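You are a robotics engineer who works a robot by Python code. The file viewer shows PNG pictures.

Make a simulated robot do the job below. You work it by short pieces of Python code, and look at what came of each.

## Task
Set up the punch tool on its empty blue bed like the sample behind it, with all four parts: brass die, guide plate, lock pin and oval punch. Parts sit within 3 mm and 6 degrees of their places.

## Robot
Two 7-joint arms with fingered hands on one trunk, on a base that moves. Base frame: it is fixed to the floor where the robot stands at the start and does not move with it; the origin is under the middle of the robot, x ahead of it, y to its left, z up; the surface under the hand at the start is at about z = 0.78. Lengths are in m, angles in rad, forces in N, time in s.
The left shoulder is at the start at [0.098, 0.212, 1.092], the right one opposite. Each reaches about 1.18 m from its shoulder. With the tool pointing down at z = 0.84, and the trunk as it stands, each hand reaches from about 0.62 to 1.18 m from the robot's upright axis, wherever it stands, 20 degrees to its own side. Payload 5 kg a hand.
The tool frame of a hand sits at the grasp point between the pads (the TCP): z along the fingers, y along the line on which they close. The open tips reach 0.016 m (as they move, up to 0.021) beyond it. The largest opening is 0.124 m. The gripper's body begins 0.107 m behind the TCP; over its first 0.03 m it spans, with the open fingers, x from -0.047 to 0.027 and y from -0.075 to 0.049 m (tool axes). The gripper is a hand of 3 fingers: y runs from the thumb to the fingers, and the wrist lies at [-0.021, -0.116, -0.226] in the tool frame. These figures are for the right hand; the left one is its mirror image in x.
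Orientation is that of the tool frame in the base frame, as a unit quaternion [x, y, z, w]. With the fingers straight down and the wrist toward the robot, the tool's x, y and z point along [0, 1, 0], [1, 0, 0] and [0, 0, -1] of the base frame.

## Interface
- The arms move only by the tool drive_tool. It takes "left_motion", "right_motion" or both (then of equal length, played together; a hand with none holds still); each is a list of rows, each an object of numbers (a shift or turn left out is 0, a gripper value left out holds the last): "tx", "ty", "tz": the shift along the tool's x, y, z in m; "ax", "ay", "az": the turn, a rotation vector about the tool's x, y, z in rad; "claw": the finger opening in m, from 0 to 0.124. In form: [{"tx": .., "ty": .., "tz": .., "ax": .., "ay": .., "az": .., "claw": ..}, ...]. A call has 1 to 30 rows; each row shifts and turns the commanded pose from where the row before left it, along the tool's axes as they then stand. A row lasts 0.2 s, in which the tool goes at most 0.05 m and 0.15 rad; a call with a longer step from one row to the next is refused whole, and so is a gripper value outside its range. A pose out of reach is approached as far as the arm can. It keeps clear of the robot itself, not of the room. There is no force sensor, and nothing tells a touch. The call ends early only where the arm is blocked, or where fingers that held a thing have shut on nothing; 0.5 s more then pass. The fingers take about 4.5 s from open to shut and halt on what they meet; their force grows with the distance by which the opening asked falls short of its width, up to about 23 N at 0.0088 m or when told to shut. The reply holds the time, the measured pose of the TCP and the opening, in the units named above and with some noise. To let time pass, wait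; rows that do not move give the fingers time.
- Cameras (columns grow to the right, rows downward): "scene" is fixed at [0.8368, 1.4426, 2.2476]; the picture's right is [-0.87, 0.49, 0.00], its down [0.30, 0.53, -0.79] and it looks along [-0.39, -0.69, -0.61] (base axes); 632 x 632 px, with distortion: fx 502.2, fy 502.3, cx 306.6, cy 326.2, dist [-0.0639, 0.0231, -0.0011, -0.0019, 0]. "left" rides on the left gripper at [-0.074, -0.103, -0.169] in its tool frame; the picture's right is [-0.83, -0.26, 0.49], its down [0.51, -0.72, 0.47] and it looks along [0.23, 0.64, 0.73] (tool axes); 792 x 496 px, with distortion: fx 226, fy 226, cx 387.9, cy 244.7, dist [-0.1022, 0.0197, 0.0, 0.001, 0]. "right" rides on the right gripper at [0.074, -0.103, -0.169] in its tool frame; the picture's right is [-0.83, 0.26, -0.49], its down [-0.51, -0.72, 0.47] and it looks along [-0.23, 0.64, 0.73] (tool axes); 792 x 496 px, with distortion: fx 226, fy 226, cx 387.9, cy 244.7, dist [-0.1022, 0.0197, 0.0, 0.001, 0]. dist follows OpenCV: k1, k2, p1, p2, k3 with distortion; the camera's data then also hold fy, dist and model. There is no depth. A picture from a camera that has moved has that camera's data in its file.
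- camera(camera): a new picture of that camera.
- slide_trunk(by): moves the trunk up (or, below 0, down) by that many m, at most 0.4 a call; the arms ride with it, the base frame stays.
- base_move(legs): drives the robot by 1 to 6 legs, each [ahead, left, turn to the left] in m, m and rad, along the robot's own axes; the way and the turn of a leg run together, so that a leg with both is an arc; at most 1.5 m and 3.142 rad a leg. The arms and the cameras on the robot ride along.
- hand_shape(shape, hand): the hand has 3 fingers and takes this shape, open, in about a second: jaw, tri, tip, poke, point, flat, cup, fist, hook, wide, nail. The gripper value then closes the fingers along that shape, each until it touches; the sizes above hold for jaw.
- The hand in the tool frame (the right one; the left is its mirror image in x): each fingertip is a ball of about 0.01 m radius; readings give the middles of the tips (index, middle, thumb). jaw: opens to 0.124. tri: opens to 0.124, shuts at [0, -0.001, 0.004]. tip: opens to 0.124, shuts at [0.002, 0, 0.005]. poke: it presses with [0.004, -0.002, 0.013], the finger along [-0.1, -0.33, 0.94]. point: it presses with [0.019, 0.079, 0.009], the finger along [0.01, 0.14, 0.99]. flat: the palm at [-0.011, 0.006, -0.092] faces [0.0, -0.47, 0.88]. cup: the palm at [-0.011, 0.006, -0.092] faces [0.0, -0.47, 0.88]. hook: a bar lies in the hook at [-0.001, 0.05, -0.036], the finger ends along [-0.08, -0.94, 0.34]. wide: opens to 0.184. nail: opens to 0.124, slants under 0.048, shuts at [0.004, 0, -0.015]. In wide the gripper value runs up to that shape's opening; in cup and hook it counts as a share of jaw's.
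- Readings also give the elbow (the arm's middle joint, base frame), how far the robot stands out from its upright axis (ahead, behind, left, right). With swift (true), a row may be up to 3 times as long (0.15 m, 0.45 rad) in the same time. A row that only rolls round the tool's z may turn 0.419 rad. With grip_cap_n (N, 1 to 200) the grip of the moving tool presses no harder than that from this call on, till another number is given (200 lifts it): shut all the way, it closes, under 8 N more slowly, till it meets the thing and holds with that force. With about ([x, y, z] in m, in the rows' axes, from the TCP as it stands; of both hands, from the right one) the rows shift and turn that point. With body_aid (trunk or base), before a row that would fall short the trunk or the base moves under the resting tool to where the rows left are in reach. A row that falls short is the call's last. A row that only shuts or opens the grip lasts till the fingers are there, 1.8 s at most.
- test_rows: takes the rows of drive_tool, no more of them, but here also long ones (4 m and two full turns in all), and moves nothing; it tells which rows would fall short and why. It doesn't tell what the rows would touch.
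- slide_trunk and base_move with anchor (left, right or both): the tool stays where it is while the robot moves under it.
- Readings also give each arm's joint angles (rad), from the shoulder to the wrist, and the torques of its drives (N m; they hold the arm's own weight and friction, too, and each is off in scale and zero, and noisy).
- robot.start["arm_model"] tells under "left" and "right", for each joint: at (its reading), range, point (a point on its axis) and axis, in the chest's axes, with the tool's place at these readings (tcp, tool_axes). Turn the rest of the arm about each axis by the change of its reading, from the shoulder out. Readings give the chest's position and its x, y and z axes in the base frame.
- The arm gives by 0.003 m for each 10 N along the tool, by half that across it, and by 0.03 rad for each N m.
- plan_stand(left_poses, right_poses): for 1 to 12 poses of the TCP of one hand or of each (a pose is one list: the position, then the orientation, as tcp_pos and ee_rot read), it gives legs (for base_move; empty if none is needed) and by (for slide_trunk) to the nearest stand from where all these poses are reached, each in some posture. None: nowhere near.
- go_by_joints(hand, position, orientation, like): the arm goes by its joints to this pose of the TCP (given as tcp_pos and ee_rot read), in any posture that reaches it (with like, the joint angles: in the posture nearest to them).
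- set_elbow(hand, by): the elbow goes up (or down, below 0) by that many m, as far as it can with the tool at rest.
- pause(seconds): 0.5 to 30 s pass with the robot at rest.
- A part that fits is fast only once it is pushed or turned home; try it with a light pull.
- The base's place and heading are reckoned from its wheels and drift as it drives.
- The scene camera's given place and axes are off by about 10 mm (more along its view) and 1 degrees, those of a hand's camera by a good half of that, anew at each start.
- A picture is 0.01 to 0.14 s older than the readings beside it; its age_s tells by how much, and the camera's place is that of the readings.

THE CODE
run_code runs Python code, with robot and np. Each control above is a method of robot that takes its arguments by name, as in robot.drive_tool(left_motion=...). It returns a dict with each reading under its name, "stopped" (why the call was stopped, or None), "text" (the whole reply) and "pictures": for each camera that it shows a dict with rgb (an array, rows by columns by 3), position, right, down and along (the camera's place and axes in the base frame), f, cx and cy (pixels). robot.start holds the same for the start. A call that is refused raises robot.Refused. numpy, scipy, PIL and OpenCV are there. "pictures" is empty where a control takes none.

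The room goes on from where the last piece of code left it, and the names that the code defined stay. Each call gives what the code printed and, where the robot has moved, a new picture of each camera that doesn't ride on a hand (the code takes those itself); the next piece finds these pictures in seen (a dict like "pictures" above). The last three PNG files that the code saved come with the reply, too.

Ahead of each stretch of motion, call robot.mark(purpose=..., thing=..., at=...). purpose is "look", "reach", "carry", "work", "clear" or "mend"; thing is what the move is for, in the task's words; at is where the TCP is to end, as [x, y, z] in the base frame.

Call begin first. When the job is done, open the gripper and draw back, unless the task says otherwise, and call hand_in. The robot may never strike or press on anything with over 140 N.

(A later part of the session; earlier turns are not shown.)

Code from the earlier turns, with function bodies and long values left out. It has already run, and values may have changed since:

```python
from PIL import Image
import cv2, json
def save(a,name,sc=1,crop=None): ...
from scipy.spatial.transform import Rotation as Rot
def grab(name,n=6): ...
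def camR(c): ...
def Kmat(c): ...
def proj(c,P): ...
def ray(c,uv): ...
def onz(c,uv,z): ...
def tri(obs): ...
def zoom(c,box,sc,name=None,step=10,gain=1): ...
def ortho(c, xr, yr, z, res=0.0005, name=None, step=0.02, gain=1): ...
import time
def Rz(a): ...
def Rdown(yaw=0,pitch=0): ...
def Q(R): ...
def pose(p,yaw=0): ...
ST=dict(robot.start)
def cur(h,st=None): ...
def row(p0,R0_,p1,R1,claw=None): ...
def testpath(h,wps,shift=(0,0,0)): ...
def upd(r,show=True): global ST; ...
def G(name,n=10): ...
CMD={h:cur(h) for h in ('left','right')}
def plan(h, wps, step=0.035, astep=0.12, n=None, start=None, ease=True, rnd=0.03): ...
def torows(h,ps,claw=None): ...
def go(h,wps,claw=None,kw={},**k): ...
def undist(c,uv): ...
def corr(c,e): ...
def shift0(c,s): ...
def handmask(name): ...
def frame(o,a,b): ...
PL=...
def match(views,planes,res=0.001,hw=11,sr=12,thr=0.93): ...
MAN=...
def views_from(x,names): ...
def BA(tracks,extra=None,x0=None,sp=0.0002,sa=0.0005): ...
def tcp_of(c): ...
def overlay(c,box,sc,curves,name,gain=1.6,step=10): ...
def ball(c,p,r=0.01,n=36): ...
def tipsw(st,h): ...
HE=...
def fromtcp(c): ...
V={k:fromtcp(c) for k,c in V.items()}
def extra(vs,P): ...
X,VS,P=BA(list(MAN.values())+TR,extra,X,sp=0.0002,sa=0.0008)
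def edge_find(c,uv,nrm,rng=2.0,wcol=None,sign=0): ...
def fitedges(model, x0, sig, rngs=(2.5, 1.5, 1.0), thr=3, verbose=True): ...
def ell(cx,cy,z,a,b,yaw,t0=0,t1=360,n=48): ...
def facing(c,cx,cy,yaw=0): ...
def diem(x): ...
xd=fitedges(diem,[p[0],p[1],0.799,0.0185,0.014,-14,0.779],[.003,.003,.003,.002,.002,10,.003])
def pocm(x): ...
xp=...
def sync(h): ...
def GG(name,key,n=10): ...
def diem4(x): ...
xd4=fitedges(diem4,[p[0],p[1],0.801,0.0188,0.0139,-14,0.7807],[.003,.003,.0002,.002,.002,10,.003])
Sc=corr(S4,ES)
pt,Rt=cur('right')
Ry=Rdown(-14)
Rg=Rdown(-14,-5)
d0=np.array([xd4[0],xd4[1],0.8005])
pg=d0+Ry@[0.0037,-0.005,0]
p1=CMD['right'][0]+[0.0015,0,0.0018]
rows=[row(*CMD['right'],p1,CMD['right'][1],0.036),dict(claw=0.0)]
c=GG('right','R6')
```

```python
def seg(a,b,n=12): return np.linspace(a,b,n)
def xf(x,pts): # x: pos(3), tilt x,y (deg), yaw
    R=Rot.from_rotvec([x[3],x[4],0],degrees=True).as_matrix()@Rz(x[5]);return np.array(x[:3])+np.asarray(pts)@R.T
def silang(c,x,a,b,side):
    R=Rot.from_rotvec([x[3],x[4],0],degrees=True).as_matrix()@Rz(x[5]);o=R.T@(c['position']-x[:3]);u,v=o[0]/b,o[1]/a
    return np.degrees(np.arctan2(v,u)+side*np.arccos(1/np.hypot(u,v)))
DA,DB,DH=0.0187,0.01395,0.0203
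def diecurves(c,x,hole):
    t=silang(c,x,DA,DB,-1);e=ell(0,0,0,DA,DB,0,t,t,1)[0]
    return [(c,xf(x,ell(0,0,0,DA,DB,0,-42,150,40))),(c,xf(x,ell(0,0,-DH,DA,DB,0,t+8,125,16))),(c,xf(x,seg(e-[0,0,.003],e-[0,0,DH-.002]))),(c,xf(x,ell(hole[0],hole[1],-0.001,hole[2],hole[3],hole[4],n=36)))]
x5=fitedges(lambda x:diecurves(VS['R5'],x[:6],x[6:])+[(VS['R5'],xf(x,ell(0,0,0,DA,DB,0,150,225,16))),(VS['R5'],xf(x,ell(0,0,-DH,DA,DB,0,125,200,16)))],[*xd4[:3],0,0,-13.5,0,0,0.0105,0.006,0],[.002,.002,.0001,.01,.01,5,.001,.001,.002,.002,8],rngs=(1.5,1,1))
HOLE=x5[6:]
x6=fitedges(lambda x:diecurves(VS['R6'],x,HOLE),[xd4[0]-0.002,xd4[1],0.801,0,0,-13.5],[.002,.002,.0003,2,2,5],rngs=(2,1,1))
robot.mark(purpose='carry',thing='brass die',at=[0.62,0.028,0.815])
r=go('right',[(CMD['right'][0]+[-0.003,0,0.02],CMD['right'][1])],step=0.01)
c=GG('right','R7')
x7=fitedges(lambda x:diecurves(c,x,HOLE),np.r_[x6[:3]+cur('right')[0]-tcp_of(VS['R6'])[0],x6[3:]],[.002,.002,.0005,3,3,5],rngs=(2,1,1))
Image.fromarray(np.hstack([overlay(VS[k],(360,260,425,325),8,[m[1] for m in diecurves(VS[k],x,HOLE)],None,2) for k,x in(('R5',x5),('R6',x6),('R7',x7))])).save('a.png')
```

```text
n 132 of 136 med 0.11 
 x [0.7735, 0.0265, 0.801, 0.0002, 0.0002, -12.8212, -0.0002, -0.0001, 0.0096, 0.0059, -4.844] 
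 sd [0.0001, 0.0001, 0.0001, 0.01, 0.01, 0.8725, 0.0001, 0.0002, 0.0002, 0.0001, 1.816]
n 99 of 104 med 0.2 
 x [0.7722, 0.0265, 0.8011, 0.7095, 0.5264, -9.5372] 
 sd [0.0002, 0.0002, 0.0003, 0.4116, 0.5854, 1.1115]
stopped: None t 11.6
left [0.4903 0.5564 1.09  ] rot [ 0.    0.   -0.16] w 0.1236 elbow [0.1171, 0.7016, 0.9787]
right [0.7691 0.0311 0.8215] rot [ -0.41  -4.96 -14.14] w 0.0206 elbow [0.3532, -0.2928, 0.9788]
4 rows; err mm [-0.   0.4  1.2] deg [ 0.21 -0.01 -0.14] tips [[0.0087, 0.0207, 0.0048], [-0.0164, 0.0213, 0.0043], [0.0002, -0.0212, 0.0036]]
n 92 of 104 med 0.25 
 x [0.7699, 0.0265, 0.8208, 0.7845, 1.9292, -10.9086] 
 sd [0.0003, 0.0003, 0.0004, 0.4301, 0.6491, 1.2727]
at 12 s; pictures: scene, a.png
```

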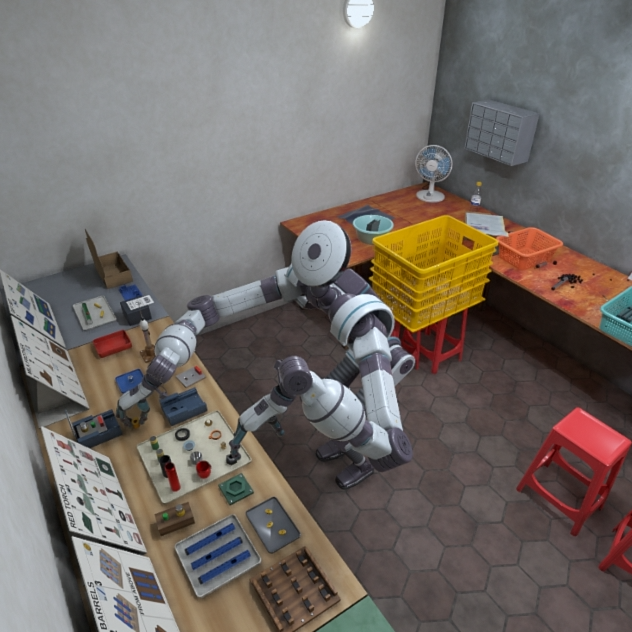

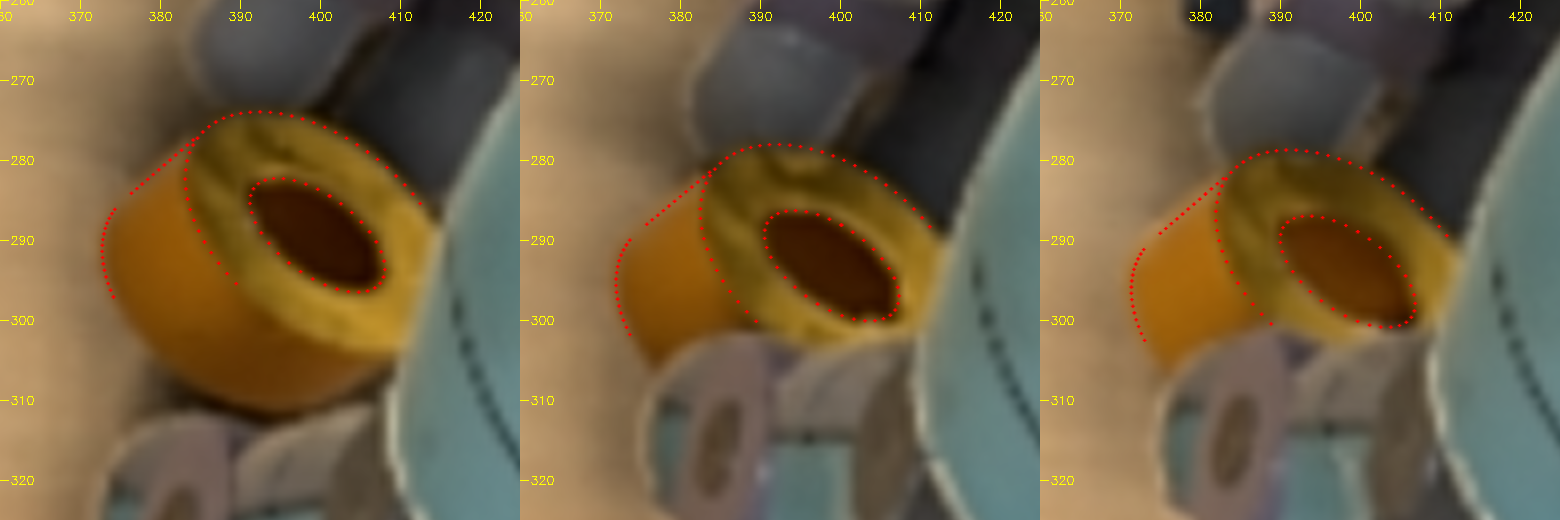

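```python
def poseof(x): return np.array(x[:3]),Rot.from_rotvec([x[3],x[4],0],degrees=True).as_matrix()@Rz(x[5])
def xof(p,R):
    z=R[:,2];ax=np.cross([0,0,1],z);s=np.linalg.norm(ax);rv=ax/s*np.arctan2(s,z[2]) if s>1e-9 else np.zeros(3)
    Y=Rot.from_rotvec(rv).as_matrix().T@R;return np.r_[p,np.degrees(rv[:2]),np.degrees(np.arctan2(Y[1,0],Y[0,0]))]
def inhand(x,tcp):
    p,R=poseof(x);return tcp[1].T@(p-tcp[0]),tcp[1].T@R
def tcpfor(x,g):
    p,R=poseof(x);Rt=R@g[1].T;return p-Rt@g[0],Rt
def held(g,tcp): return xof(tcp[0]+tcp[1]@g[0],tcp[1]@g[1])
g=inhand(np.r_[x7[:3],0.4,1.0,-11.5],cur('right'));print(g[0])
pt,Rt=tcpfor([0.6214,0.0242,0.798+0.0203+0.008,0,0,2.5],g);print(pt)
robot.mark(purpose='carry',thing='brass die',at=list(map(float,pt-[0,0,0.012])))
r=go('right',[((0.735,0.03,0.85),Rdown(-10,-5)),(pt+[0.015,0,0.023],Rt),(pt,Rt)],step=0.028)
c=GG('right','R8');x0=held(g,cur('right'));print(x0)
x8=fitedges(lambda x:diecurves(c,x,HOLE),x0,[.002,.002,.0005,3,3,5],rngs=(2,1,1))
save(c['rgb'],'r.png',2)
overlay(c,(345,260,435,345),11,[m[1] for m in diecurves(c,x8,HOLE)]+[(ell(*xp[:6]),1),(pocm(xp)[4][1],1)],'a.png',2.4);
```

```text
[-0.00426207  0.00181343  0.00079781]
[0.61952312 0.02846594 0.82690776]
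stopped: None t 13.6
left [0.4904 0.5563 1.0901] rot [ 0.    0.   -0.16] w 0.1236 elbow [0.1171, 0.7016, 0.9787]
right [0.6191 0.0298 0.8269] rot [ 0.24 -6.24  0.  ] w 0.0208 elbow [0.3021, -0.3904, 0.9597]
8 rows; err mm [-0.4  1.3 -0. ] deg [ 0.18 -0.22  0.15] tips [[0.0087, 0.0207, 0.0048], [-0.0159, 0.0217, 0.0047], [0.0002, -0.0202, 0.0029]]
[ 0.62099042  0.02554093  0.82628607  0.17986742 -0.21832055  2.6506307 ]
n 100 of 104 med 0.19 
 x [0.6207, 0.0258, 0.8268, 0.6896, 0.412, 2.5721] 
 sd [0.0003, 0.0002, 0.0004, 0.4899, 0.5989, 1.2076]
at 14 s; pictures: scene, r.png, a.png
```

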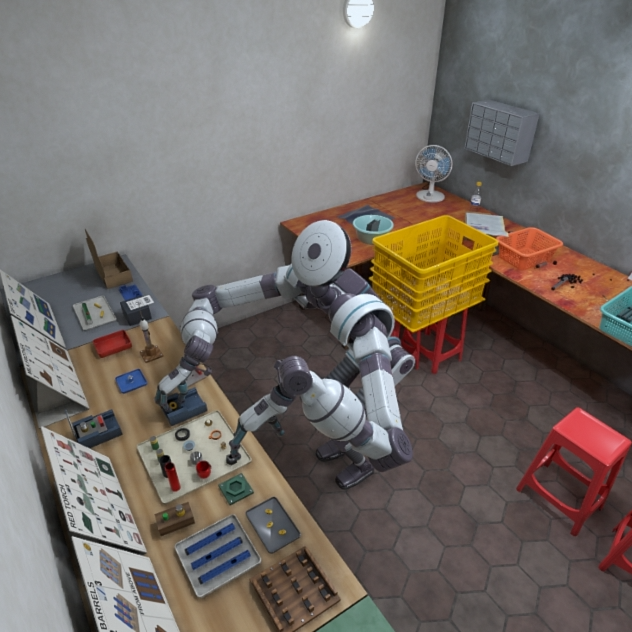

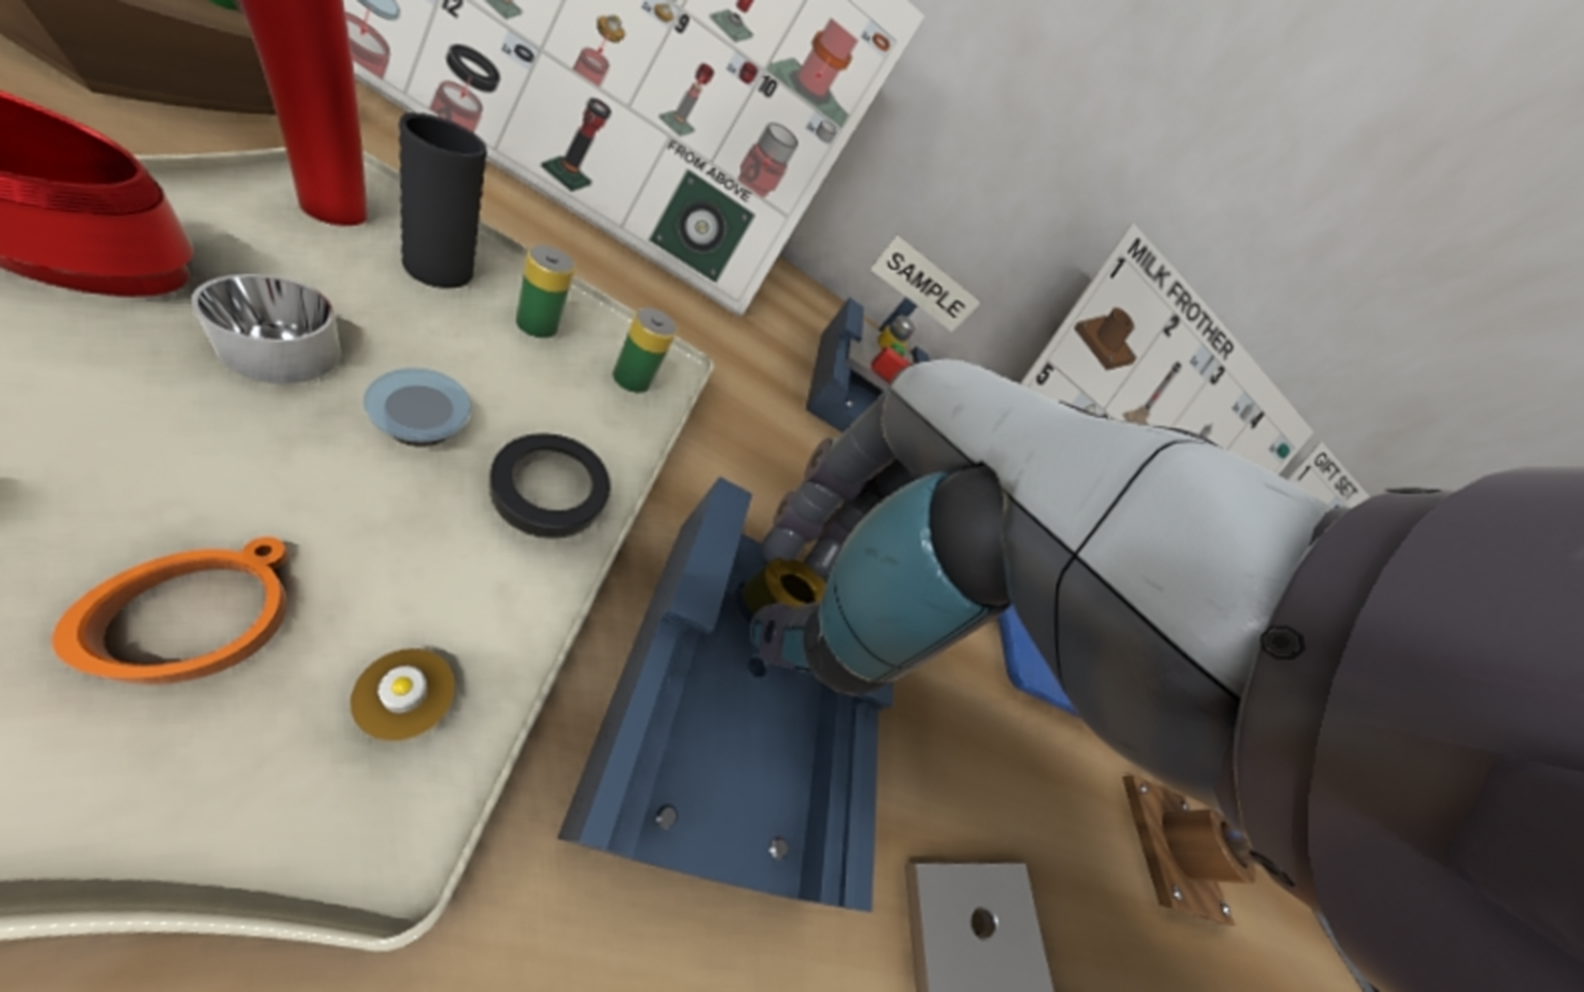

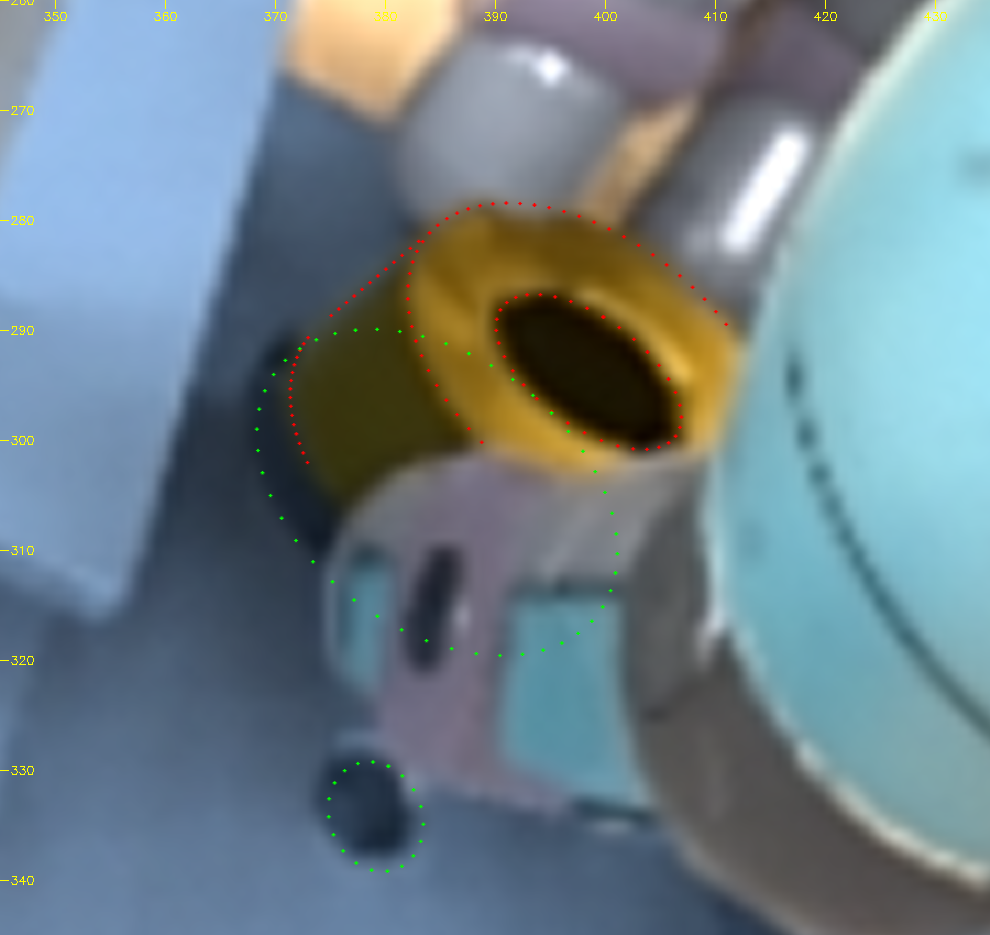

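```python
PL=[PL[0],PL[1]]+[(np.array([0.42,-0.55,z]),np.array([1.,0,0]),np.array([0,1.,0]),0.68,1.35) for z in (0.787,0.80,0.83)]
def nodie(tr,vs):
    k=list(tr)[0];out=[]
    for z in(0.78,0.80):
        p=onz(vs[k],tr[k],z)
        if 0.70<p[0]<0.81 and -0.07<p[1]<0.07:return False
    return True
use={k:VS[k] for k in('L0','R0','L1','R1','R2','R3','R4','R5','R7','R8')}
TR=[t for t in match(use,PL,sr=8) if nodie(t,use)];print(len(TR))
V.pop('R6',None)
MAN['hole']['R8']=(378.3,333.2);MAN['scrL']['R8']=(333,408.5);MAN['scrR']['R8']=(389,424)
t0=time.time();X=X[:15];X,VS2,P=BA(list(MAN.values())+TR,extra,X,sp=0.0002,sa=0.0008);VS.update(VS2);print(time.time()-t0)
for k,p in zip(MAN,P):print(k,np.round(p,4))
zoom(c,(270,230,460,470),5.5,'a.png',gain=2.2);
```

```text
185
right deg [-0.62  0.05  0.49] [0.08 0.05 0.09] mm [-1.7 -4.2 -2.2] [0.5 0.6 1.5]
left deg [-0.99  0.04  0.02] [0.1  0.11 0.12] mm [-2.4 -4.4 -5.8] [1.4 1.5 1.9]
stand0 [-0.00515035  0.00212273  0.00017857]
L0 43 med 0.11 [ 0.08  0.45  0.49 -0.    0.05 -0.07]
R0 109 med 0.14 [ 0.45  0.26  0.16 -0.01 -0.01  0.1 ]
L1 50 med 0.13 [-0.26 -0.44 -0.49 -0.   -0.06  0.06]
R1 136 med 0.12 [ 0.42 -1.16 -0.47 -0.11 -0.01 -0.11]
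R2 164 med 0.09 [ 1.39 -0.42 -1.82 -0.15 -0.03 -0.06]
R3 96 med 0.11 [-2.56 -1.18  1.1  -0.55 -0.2   0.05]
R4 81 med 0.14 [-0.66 -0.86  2.41  0.83  0.28  0.9 ]
R5 87 med 0.07 [ 1.08  1.33 -0.26  0.12 -0.43 -0.27]
R7 91 med 0.07 [-0.2   1.08 -0.63 -0.29  0.27 -0.57]
R8 121 med 0.05 [-0.02  0.95 -0.42  0.16  0.11 -0.05]
3.986487865447998
lLbo [0.6534 0.0812 0.8317]
lLbi [0.6542 0.0628 0.831 ]
lLfo [0.5787 0.0778 0.8313]
lLfi [0.5795 0.0601 0.8319]
lRbi [ 0.6574 -0.0094  0.8309]
lRbo [ 0.6577 -0.0276  0.8309]
lRfi [ 0.5824 -0.0126  0.8317]
lRfo [ 0.5832 -0.0302  0.8322]
wLfo [0.5043 0.0752 0.8209]
wRfo [ 0.5079 -0.0339  0.8196]
hole [0.5884 0.0246 0.8009]
scrL [0.52   0.0456 0.8021]
scrR [ 0.5219 -0.002   0.8019]
die [ 0.7514 -0.0241  0.803 ]
at 14 s; pictures: a.png
```

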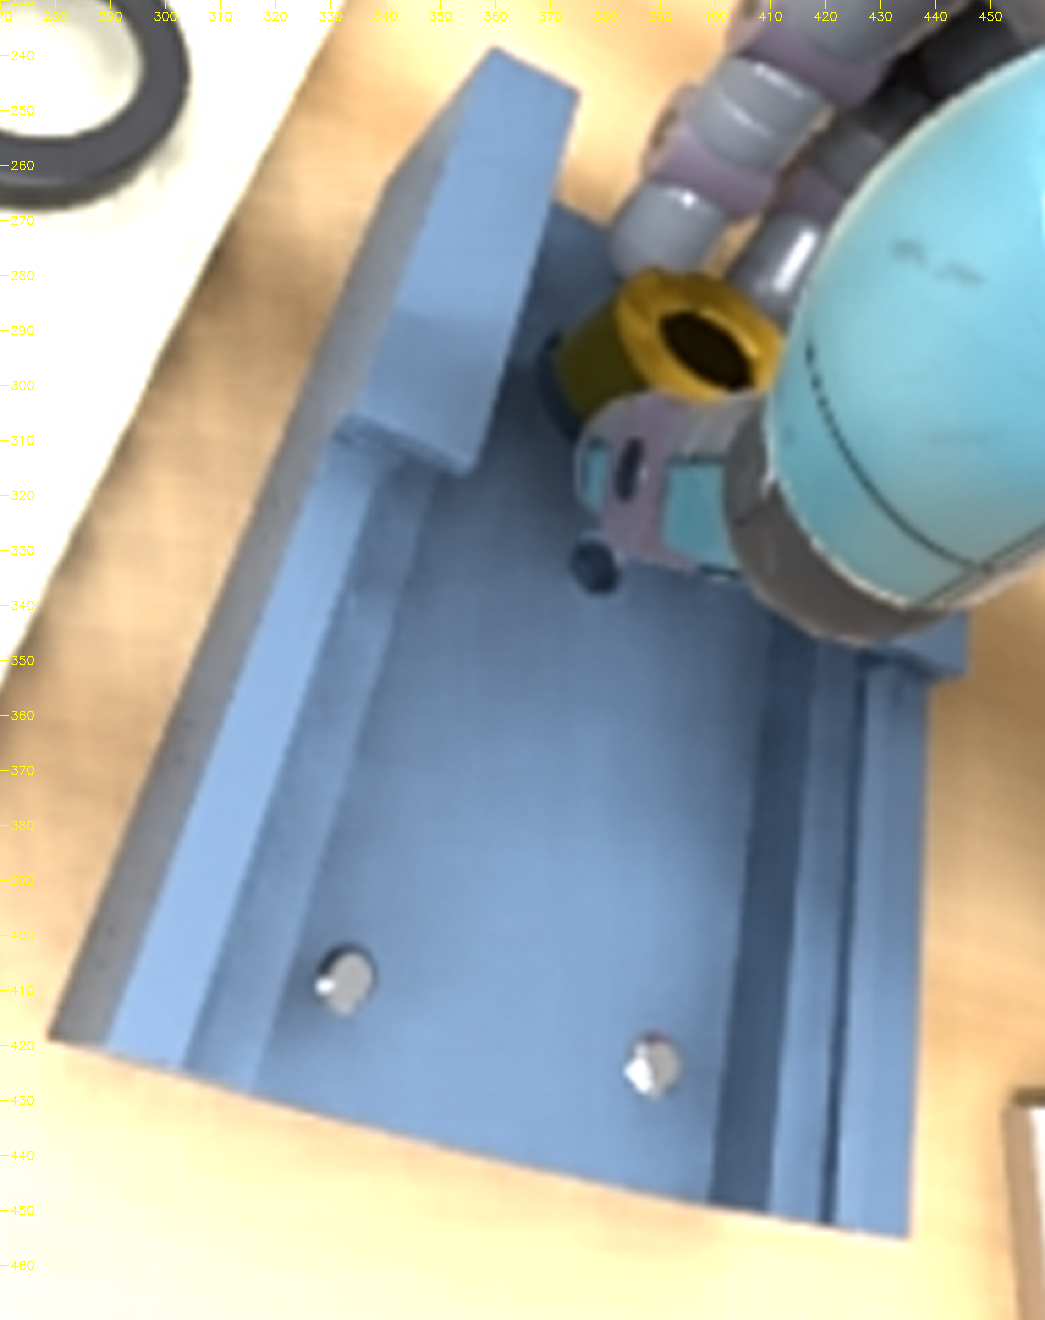

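```python
# bed: x,y,yaw, W,wi,li, xb,xl,xf, zt,zf,zle,zw,zl, ledge inner
def bedboxes(b):
    _,_,_,W,wi,li,xb,xl,xf_,zt,zf,zle,zw,zl,le=b[:15];B=[((xf_,-W,zt),(xb,W,zf))]
    for s in(1,-1):
        for (x0,y0,z0),(x1,y1,z1) in[((xf_,le,zf),(xb,W,zle)),((xf_,wi,zle),(xb,W,zw)),((xl,li,zl-0.003),(xb,W,zl)),((xl+.01,wi,zw),(xb,W,zl))]:
            B.append(((x0,min(s*y0,s*y1),z0),(x1,max(s*y0,s*y1),z1)))
    return np.array(B)
def bedlines(b):
    _,_,_,W,wi,li,xb,xl,xf_,zt,zf,zle,zw,zl,le=b[:15];L=[]
    for s in(1,-1):
        L+=[((xl,s*W,zl),(xb,s*W,zl),20),((xl,s*li,zl),(xb,s*li,zl),20),((xl,s*li,zl),(xl,s*W,zl),8),((xb,s*li,zl),(xb,s*W,zl),8),
            ((xf_,s*W,zw),(xl,s*W,zw),20),((xf_,s*wi,zw),(xl,s*wi,zw),20),((xf_,s*wi,zw),(xf_,s*W,zw),5),((xf_,s*le,zle),(xl,s*le,zle),20),((xf_,s*le,zle),(xf_,s*wi,zle),5),
            ((xf_,s*le,zf),(xl,s*le,zf),20),((xf_,s*W,zt),(xb,s*W,zt),30),((xf_,s*wi,zle),(xl,s*wi,zle),20)]
    L+=[((xf_,-le,zf),(xf_,le,zf),20),((xb,-le,zf),(xb,le,zf),20)]
    return [np.array(a)+np.linspace(.12,.88,n)[:,None]*(np.array(e)-a) for a,e,n in L]
def b2w(b,p): return np.asarray(p,float)@Rz(b[2]).T+[b[0],b[1],0]
def w2b(b,p): return (np.asarray(p,float)-[b[0],b[1],0])@Rz(b[2])
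def visible(o,pts,boxes):
    ok=np.ones(len(pts),bool);d=o-pts
    for lo,hi in boxes:
        t0=(lo+1e-4-pts)/d;t1=(hi-1e-4-pts)/d;a=np.minimum(t0,t1).max(1);e=np.maximum(t0,t1).min(1);ok&=~((a<e)&(e>0)&(a<1))
    return ok
def tightmask(name):
    m=np.ones((496,792),np.uint8)
    poly=np.array([(792,225),(660,240),(590,205),(470,172),(400,205),(378,260),(366,295),(368,340),(440,355),(500,320),(610,415),(670,496),(792,496)])
    if name=='left': poly=poly*[-1,1]+[785,0]
    cv2.fillPoly(m,[poly.astype(np.int32)],0);return m
def select(c,b,boxes=(),mask=None,sep=2.5):
    o=w2b(b,c['position']);Ls=bedlines(b);B=list(bedboxes(b))+[np.array(v) for v in boxes];m=mask if mask is not None else tightmask(c['name']);out=[];U=[]
    for l in Ls:
        w=b2w(b,l);uv=proj(c,w);q=(w-c['position'])@camR(c)
        ok=visible(o,l,B)&(np.hypot(q[:,0],q[:,1])<2.2*q[:,2])&(cv2.remap(m,uv[None,:,0].astype(np.float32),uv[None,:,1].astype(np.float32),cv2.INTER_NEAREST)[0]>0)
        out.append(ok);dl=np.linspace(l[0],l[-1],150);U.append(proj(c,b2w(b,dl[visible(o,dl,B)])))
    for i,l in enumerate(Ls):
        oth=np.vstack([u for j,u in enumerate(U) if j!=i]);uv=proj(c,b2w(b,l))
        out[i]=out[i]&(np.linalg.norm(uv[:,None]-oth[None],axis=2).min(1)>sep)
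    return out
def bedcurves(c,b,sel): return [(c,b2w(b,l[s])) for l,s in zip(bedlines(b),sel) if s.sum()>=3]
b0=np.array([0.6206,0.0259,2.35,0.0543,0.0448,0.036,0.035,-0.0397,-0.1145,0.782,0.800,0.814,0.820,0.8315,0.036])
ks=['R0','R1','R2','R3','R4','R5','R7','R8','L1']
SEL={k:select(VS[k],b0) for k in ks}
BED=fitedges(lambda b:sum([bedcurves(VS[k],b,SEL[k]) for k in ks],[]),b0,[.002,.002,1,.001,.001,.001,.00001,.002,.002,.003,.003,.003,.003,.003,.001],rngs=(2,1.2,1))
Image.fromarray(np.hstack([overlay(VS['R8'],(270,230,460,470),4,[m[1] for m in bedcurves(VS['R8'],BED,SEL['R8'])],None,2.2),overlay(VS['R2'],(150,240,350,480),4,[m[1] for m in bedcurves(VS['R2'],BED,SEL['R2'])],None,2.2)])).save('a.png')
xp=fitedges(lambda x:pocm(x)+[(VS[k],ell(*x[:6])) for k in('R4','R5','R7')],xp+[-.0007,.0017,.0015,0,0,0,-.0007,.0017,0],[.003,.003,.003,.002,.002,10,.003,.003,.002],rngs=(1.5,1,1))
print(w2b(BED,xp[:3]),w2b(BED,[xp[6],xp[7],0]))
xd=fitedges(diem,xd+[-.0005,.0015,.0013,0,0,0,.0013],[.003,.003,.003,.002,.002,10,.003])
c=VS['R8'];zt8=xd[2]+0.8269-0.8018
x8=fitedges(lambda x:diecurves(c,x,HOLE),np.r_[x8[:2]+[-.0005,.001],zt8,0,0,2.5],[.002,.002,.0004,3,3,5],rngs=(2,1,1))
print('die top',w2b(BED,x8[:3]),'bottom',w2b(BED,xf(x8,[[0,0,-DH]])))
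overlay(c,(345,260,435,345),11,[m[1] for m in diecurves(c,x8,HOLE)]+[(ell(*xp[:6]),1),(pocm(xp)[4][1],1)],'b.png',2.8);
```

```text
n 1439 of 1555 med 0.18 
 x [0.621, 0.0256, 2.3229, 0.0548, 0.0464, 0.0358, 0.035, -0.0401, -0.115, 0.7818, 0.8006, 0.8153, 0.8216, 0.8314, 0.0361] 
 sd [0.0, 0.0, 0.0165, 0.0, 0.0, 0.0, 0.0, 0.0001, 0.0, 0.0002, 0.0001, 0.0001, 0.0001, 0.0001, 0.0]
n 290 of 396 med 0.21 
 x [0.6207, 0.026, 0.7994, 0.0196, 0.0151, 0.4682, 0.5886, 0.0246, 0.0046] 
 sd [0.0, 0.0001, 0.0002, 0.0001, 0.0001, 0.6284, 0.0001, 0.0001, 0.0001]
[-2.93405336e-04  3.90299808e-04  7.99417930e-01] [-0.03241435  0.00031813  0.        ]
n 266 of 272 med 0.11 
 x [0.7516, -0.0243, 0.8025, 0.0188, 0.0139, -14.8432, 0.782] 
 sd [0.0001, 0.0001, 0.0002, 0.0001, 0.0001, 0.6791, 0.0003]
n 100 of 104 med 0.22 
 x [0.6203, 0.0257, 0.8279, 0.57, 0.9024, 3.2401] 
 sd [0.0003, 0.0002, 0.0004, 0.5195, 0.5965, 1.3386]
die top [-6.37554017e-04  1.34099419e-04  8.27914316e-01] bottom [[-9.48825645e-04  3.48840536e-04  8.07617839e-01]]
at 14 s; pictures: a.png, b.png
```

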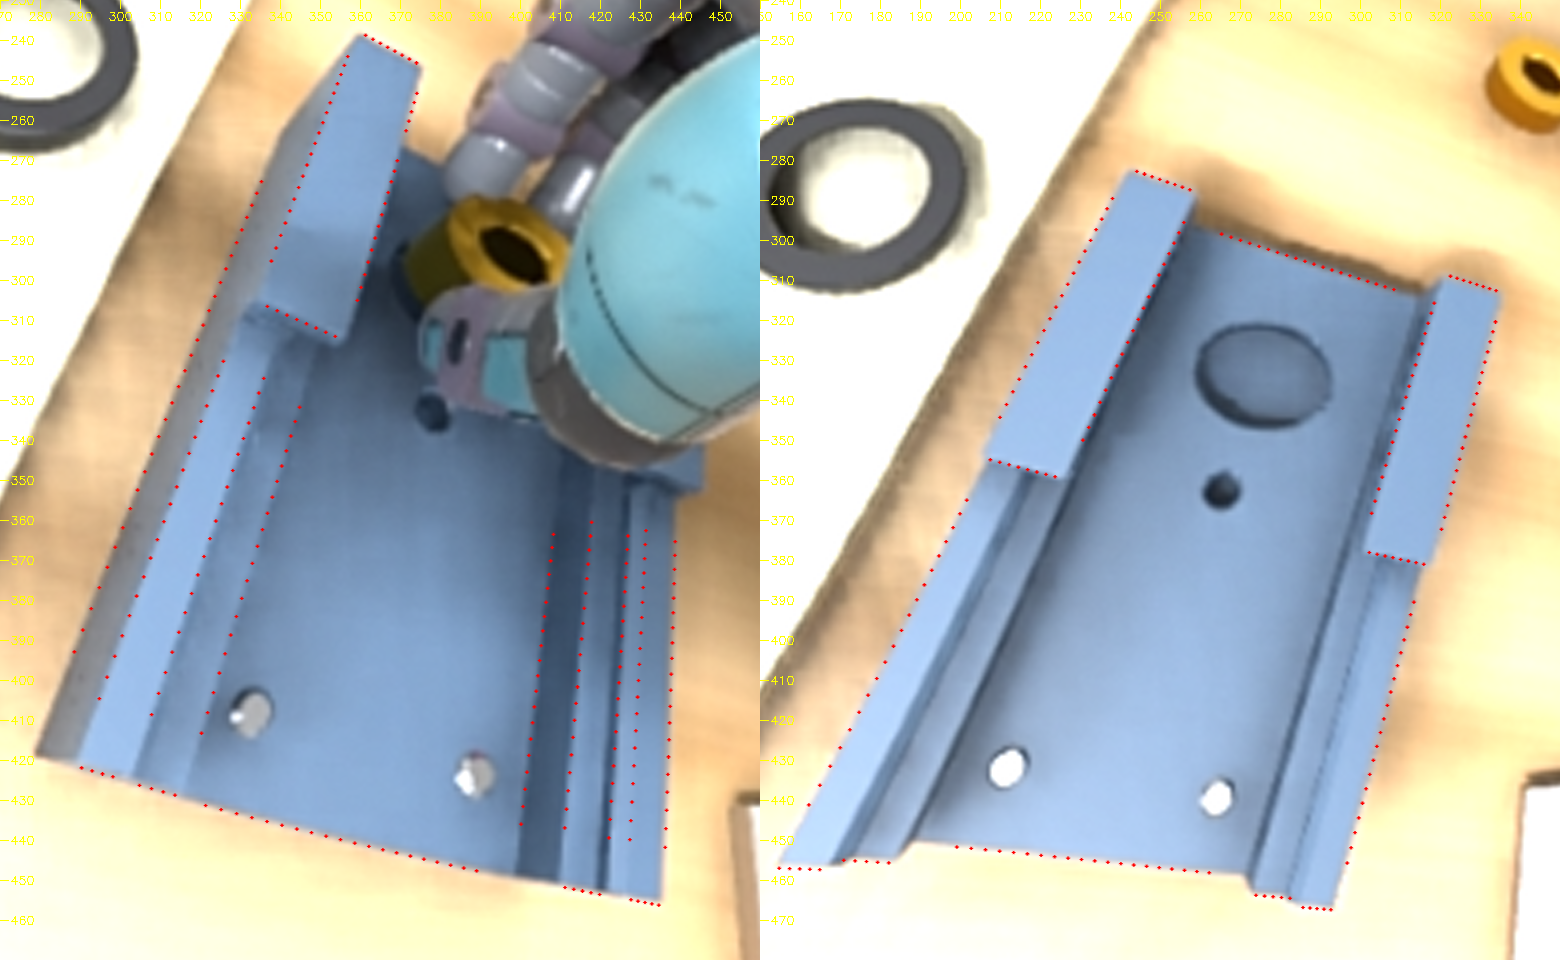

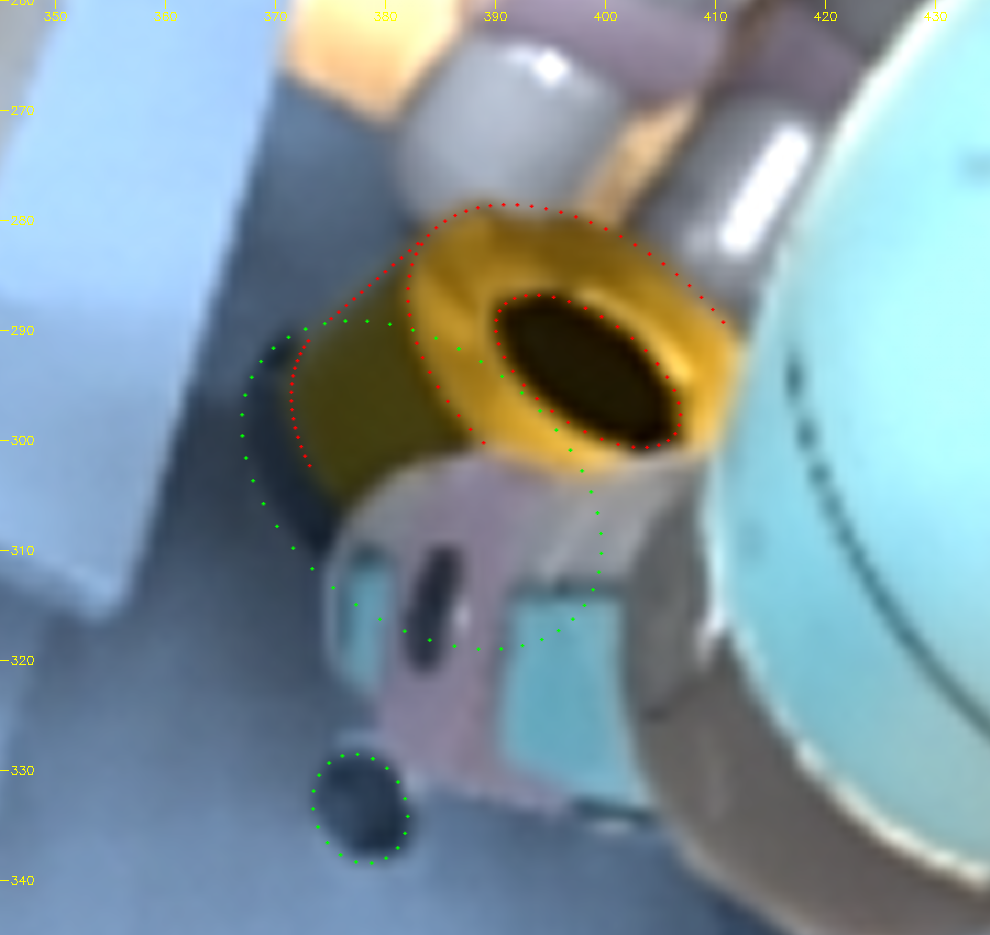

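```python
def rel(h,d,R=None): return (CMD[h][0]+np.array(d,float),CMD[h][1] if R is None else R@CMD[h][1])
def locate(c,boxes=(),mask=None,verbose=False):
    sel=select(c,BED,boxes,mask);sel[11][:]=False;sel[23][:]=False
    e=fitedges(lambda e:bedcurves(corr(c,e),BED,sel),np.zeros(6),[.0015]*3+[.0007]*3,rngs=(2.5,1.2,1),verbose=verbose)
    c2=corr(c,e);print('loc',np.round(e*1e3,2));return c2
r=go('right',[rel('right',[0.0006,0,-0.004]),rel('right',[0.0006,0,-0.0095])],step=0.003)
c=locate(GG('right','R9'));dz=cur('right')[0][2]-0.8269
x9=fitedges(lambda x:diecurves(c,x,HOLE),x8+[0.0006,0,dz,0,0,0],[.002,.002,.0006,3,3,5],rngs=(2,1,1))
print('die top',w2b(BED,x9[:3]),'bottom',w2b(BED,xf(x9,[[0,0,-DH]])))
Image.fromarray(np.hstack([overlay(cc,(355,260,425,340),11,[m[1] for m in diecurves(cc,x,HOLE)]+[(ell(*xp[:6]),1),(pocm(xp)[4][1],1)],None,2.8) for cc,x in((VS['R8'],x8),(c,x9))])).save('a.png')
```

```text
stopped: None t 14.8
left [0.4901 0.5562 1.0903] rot [ 0.    0.   -0.16] w 0.1236 elbow [0.1171, 0.7016, 0.9787]
right [0.6172 0.0286 0.8193] rot [ 0.24 -6.08  0.16] w 0.0208 elbow [0.3002, -0.3899, 0.9546]
5 rows; err mm [-2.9  0.1  1.9] deg [ 0.17 -0.06  0.31] tips [[0.0087, 0.0207, 0.0048], [-0.0159, 0.0217, 0.0047], [0.0011, -0.0203, 0.0032]]
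loc [-0.58  4.78  0.62 -1.25 -1.77  1.41]
n 101 of 104 med 0.18 
 x [0.6203, 0.0259, 0.8203, -1.0616, 0.8975, -1.3848] 
 sd [0.0004, 0.0002, 0.0005, 0.4568, 0.5779, 1.1567]
die top [-6.73009506e-04  3.46835486e-04  8.20303168e-01] bottom [[-1.00593828e-03 -1.60630226e-05  8.00009142e-01]]
at 15 s; pictures: scene, a.png
```

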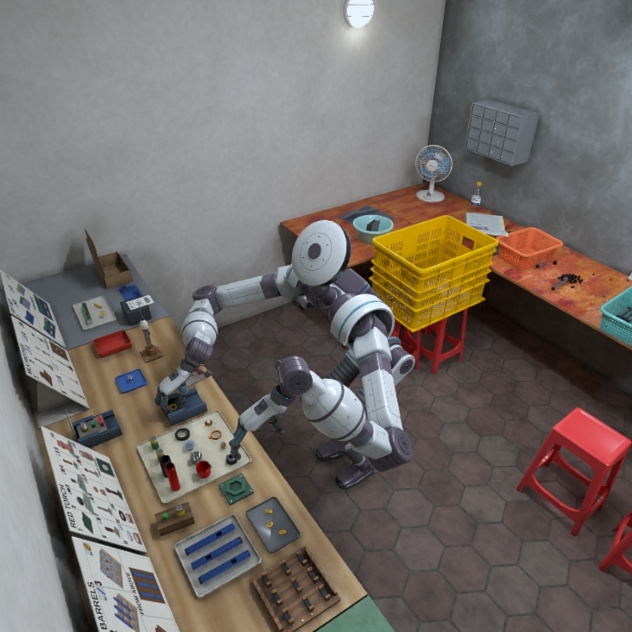

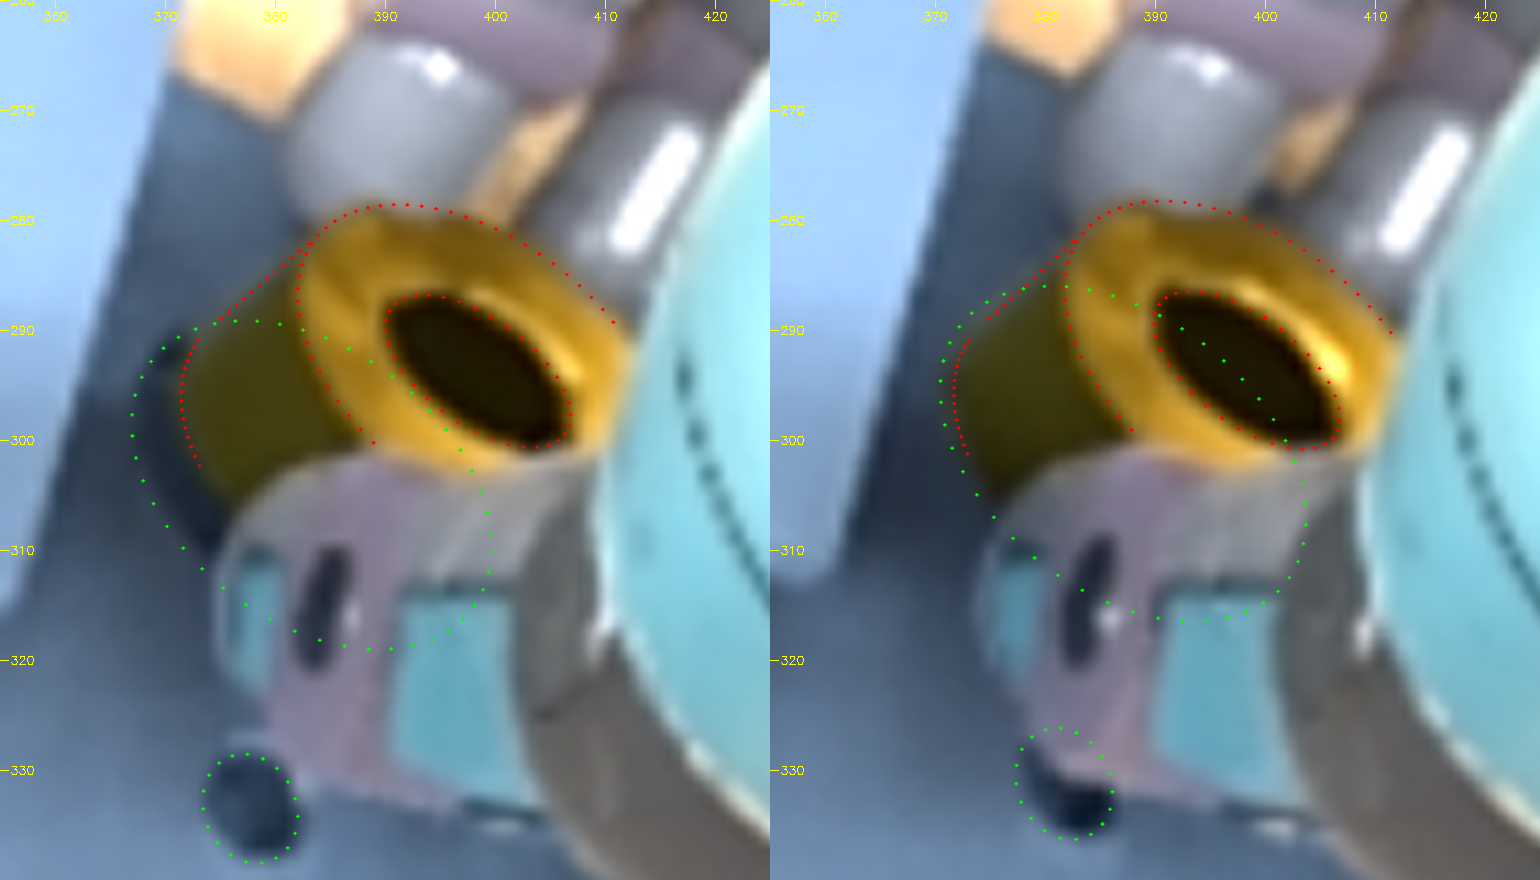

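```python
def comp(base,a,b): # base * a^-1 * b
    M=base[1]@a[1].T;return base[0]+M@(b[0]-a[0]),M@b[1]
C={'R1':tcp_of(V['R1']),'R2':(np.array([0.665,-0.055,0.925]),Rdown(-6)),'R3':(np.array([0.752,-0.028,0.85]),Rdown(-18))}
t4=(np.array([0.7522,-0.0258,0.801])-Rdown(-14.8)@[-0.0037,0,0],Rdown(-14.8));C['R4']=comp(C['R3'],tcp_of(V['R3']),t4)
t5=(np.array([xd4[0],xd4[1],0.8005])+Rdown(-14)@[0.0037,-0.005,0],Rdown(-14,-5));C['R5']=comp(C['R4'],(t4[0]+[0.0007,0.001,0.0002],tcp_of(V['R4'])[1]),t5)
s5=(t5[0]+[0.0005,-0.0009,-0.002],t5[1])
C['R7']=comp(C['R5'],s5,(s5[0]+[0.0015-0.003,0,0.0218],s5[1]));C['R8']=comp(C['R5'],s5,(pt,Rt));C['R9']=comp(C['R5'],s5,CMD['right'])
for k in C:
    p,R=tcp_of(V[k]);print(k,np.round((p-C[k][0])*1e3,1),np.round(Rot.from_matrix(R@C[k][1].T).as_rotvec()*1e3,1))
use={k:VS[k] for k in V if k!='S1'}
TR=[t for t in match(use,PL,sr=8) if nodie(t,use)]
print('--- readings');_=BA(list(MAN.values())+TR,extra,X[:15],sp=0.001,sa=0.002)
Vread=dict(V)
def withpose(c,pose):
    c=dict(c);h=c['name'];c['st']=dict(c['st']);c['st'][h+'_tcp_pos']=pose[0];c['st'][h+'_ee_rot']=Q(pose[1]);return fromtcp(c)
for k in C:V[k]=withpose(V[k],C[k])
print('--- commanded');X2,VS2,P2=BA(list(MAN.values())+TR,extra,X[:15],sp=0.001,sa=0.002)
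```

```text
R1 [0. 0. 0.] [0. 0. 0.]
R2 [-1.3  0.6  1.1] [ 3.   2.7 -2.8]
R3 [-1.2 -0.1  1.8] [4.4 0.7 6. ]
R4 [-0.3  2.6  2.3] [ 0.4  2.7 -1.1]
R5 [-1.2  0.2  0.2] [ 4.1  2.5 -3.6]
R7 [0.  0.6 1.2] [ 4.1  2.5 -3.6]
R8 [-0.4  1.7  0.4] [ 3.5 -1.1  1.5]
R9 [-2.9  0.5  2.3] [3.4 1.7 4.3]
--- readings
right deg [-0.48  0.22  0.27] [0.15 0.12 0.16] mm [-2.1 -2.8 -0.3] [0.7 0.9 2.1]
left deg [-0.88  0.1  -0.26] [0.16 0.16 0.19] mm [ 0.4 -1.8 -3.8] [2.2 2.1 2.5]
stand0 [-0.0055989   0.00290816  0.00025032]
L0 50 med 0.09 [ 0.46  0.66  0.37 -0.31  0.1  -0.34]
R0 112 med 0.12 [ 1.05  0.14  0.25  0.14  0.02 -0.06]
L1 53 med 0.19 [-1.43 -0.55 -0.65  0.33 -0.21  0.1 ]
R1 152 med 0.11 [-0.22 -1.52 -1.01 -0.46 -0.17 -0.43]
R2 167 med 0.07 [ 2.17 -0.59 -1.97 -0.24  0.26 -0.06]
R3 93 med 0.09 [-3.87 -0.63  1.3  -0.76 -0.89 -0.39]
R4 76 med 0.12 [ 0.18 -1.54  2.4   1.51  0.4   0.72]
R5 88 med 0.08 [ 0.62  1.43 -0.23  0.07 -0.47 -0.53]
R7 92 med 0.09 [-0.58  1.41 -0.34 -0.6   0.28 -0.87]
R8 141 med 0.05 [ 0.42  0.3  -1.25  0.5   1.2   0.01]
R9 131 med 0.05 [-0.3   1.23  1.13 -0.29 -0.8   1.59]
--- commanded
right deg [-0.6   0.21  0.3 ] [0.15 0.12 0.16] mm [-2.6 -3.5 -1.1] [0.7 0.9 2.1]
left deg [-0.85  0.18 -0.29] [0.16 0.16 0.19] mm [-0.6 -0.7 -2.6] [2.2 2.1 2.5]
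stand0 [-0.00478172  0.00260591  0.00035855]
L0 50 med 0.09 [ 0.49  0.83  0.45 -0.35  0.21 -0.41]
R0 112 med 0.12 [ 1.04  2.05 -0.95  0.04  0.16  0.37]
L1 53 med 0.18 [-1.42 -0.63 -0.76  0.31 -0.26  0.25]
R1 152 med 0.11 [-0.09  0.38 -2.14 -0.6  -0.36  0.24]
R2 167 med 0.08 [-0.45 -0.3   0.03 -0.12  0.01 -0.44]
R3 93 med 0.09 [-0.28 -4.25 -1.61  0.89  0.12 -0.72]
R4 76 med 0.13 [-0.96  0.48  1.67  0.21 -1.21 -0.13]
R5 88 med 0.08 [-1.67  1.95  2.72  0.11  0.15  0.67]
R7 92 med 0.09 [-2.74  1.88  2.61 -0.45 -0.77  0.18]
R8 141 med 0.05 [ 3.06 -0.05 -0.89 -0.67  1.28  0.45]
R9 131 med 0.05 [ 1.45 -1.91 -1.12  0.43  0.4  -0.7 ]
at 15 s; pictures: none, as the robot has not moved
```

```python
X,P=X2,P2;VS.update(VS2)
def HEc(h):
    e=X[:6] if h=='right' else X[6:12];t,M=HE[h];return t+M@e[3:],M@Rot.from_rotvec(e[:3]).as_matrix()
def vtcp(c):
    t,M=HEc(c['name']);R=camR(c)@M.T;return c['position']-R@t,R
for k in C:
    p,R=vtcp(VS[k]);pr,Rr=tcp_of(Vread[k])
    print(k,np.round(p,4),'-cmd',np.round((p-C[k][0])*1e3,1),np.round(Rot.from_matrix(R@C[k][1].T).as_rotvec()*1e3,1),' -read',np.round((p-pr)*1e3,1),np.round(Rot.from_matrix(R@Rr.T).as_rotvec()*1e3,1))
for k in('R7','R8','R9'):print(V[k]['st']['right_joint torques'])
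ks=['R0','R1','R2','R3','R4','R5','R7','R8','R9','L1']
SEL={k:select(VS[k],BED) for k in ks}
for k in ks:SEL[k][11][:]=False;SEL[k][23][:]=False
BED=fitedges(lambda b:sum([bedcurves(VS[k],b,SEL[k]) for k in ks],[]),BED,[.002,.002,1,.001,.001,.001,.00001,.002,.002,.003,.003,.003,.003,.003,.001],rngs=(2,1.2,1))
xd=fitedges(diem,xd,[.003,.003,.003,.002,.002,10,.003])
```

```text
R1 [ 0.5561 -0.101   1.0761] -cmd [ 0.3  0.5 -0.2] [-1.7  0.4  1.3]  -read [ 0.3  0.5 -0.2] [-1.7  0.4  1.3]
R2 [ 0.6646 -0.0547  0.9252] -cmd [-0.4  0.3  0.2] [ 0.2  0.5 -0.1]  -read [ 0.9 -0.3 -0.9] [-2.8 -2.2  2.7]
R3 [ 0.7515 -0.0278  0.8505] -cmd [-0.5  0.2  0.5] [2.7 2.  3. ]  -read [ 0.7  0.3 -1.3] [-1.7  1.3 -2.9]
R4 [ 0.7552 -0.0222  0.7999] -cmd [0.7 0.2 0.7] [ 0.5  0.  -1.9]  -read [ 1.1 -2.4 -1.6] [ 0.1 -2.7 -0.8]
R5 [0.7706 0.0297 0.798 ] -cmd [-0.  -0.7 -0.5] [ 0.2 -0.3 -3.7]  -read [ 1.2 -0.9 -0.7] [-3.9 -2.8 -0.2]
R7 [0.7692 0.0307 0.8203] -cmd [ 0.2  0.2 -0. ] [ 0.1  0.7 -4.2]  -read [ 0.1 -0.4 -1.2] [-3.9 -1.8 -0.6]
R8 [0.6193 0.0282 0.8254] -cmd [-0.1  0.1 -1.1] [ 0.  -2.3  2.2]  -read [ 0.2 -1.6 -1.5] [-3.5 -1.2  0.7]
R9 [0.6196 0.0281 0.8174] -cmd [-0.5  0.   0.4] [0.8 0.  2.5]  -read [ 2.4 -0.5 -1.9] [-2.6 -1.7 -1.8]
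[37.39, -2.59, 28.66, 8.05, -2.08, -0.88, -0.34]
[31.74, -0.23, 29.74, 7.0, -2.14, -0.86, -0.34]
[29.9, 0.18, 27.61, 6.54, -1.89, -0.77, -0.35]
n 1698 of 1800 med 0.18 
 x [0.622, 0.0239, 2.5227, 0.0549, 0.0465, 0.0358, 0.035, -0.0401, -0.1153, 0.7788, 0.7975, 0.8121, 0.8186, 0.8282, 0.0361] 
 sd [0.0, 0.0, 0.0157, 0.0, 0.0, 0.0, 0.0, 0.0001, 0.0, 0.0002, 0.0001, 0.0001, 0.0001, 0.0, 0.0]
n 266 of 272 med 0.11 
 x [0.7531, -0.026, 0.7996, 0.0189, 0.0139, -14.4058, 0.7793] 
 sd [0.0001, 0.0001, 0.0002, 0.0001, 0.0001, 0.6721, 0.0003]
at 15 s; pictures: none, as the robot has not moved
```

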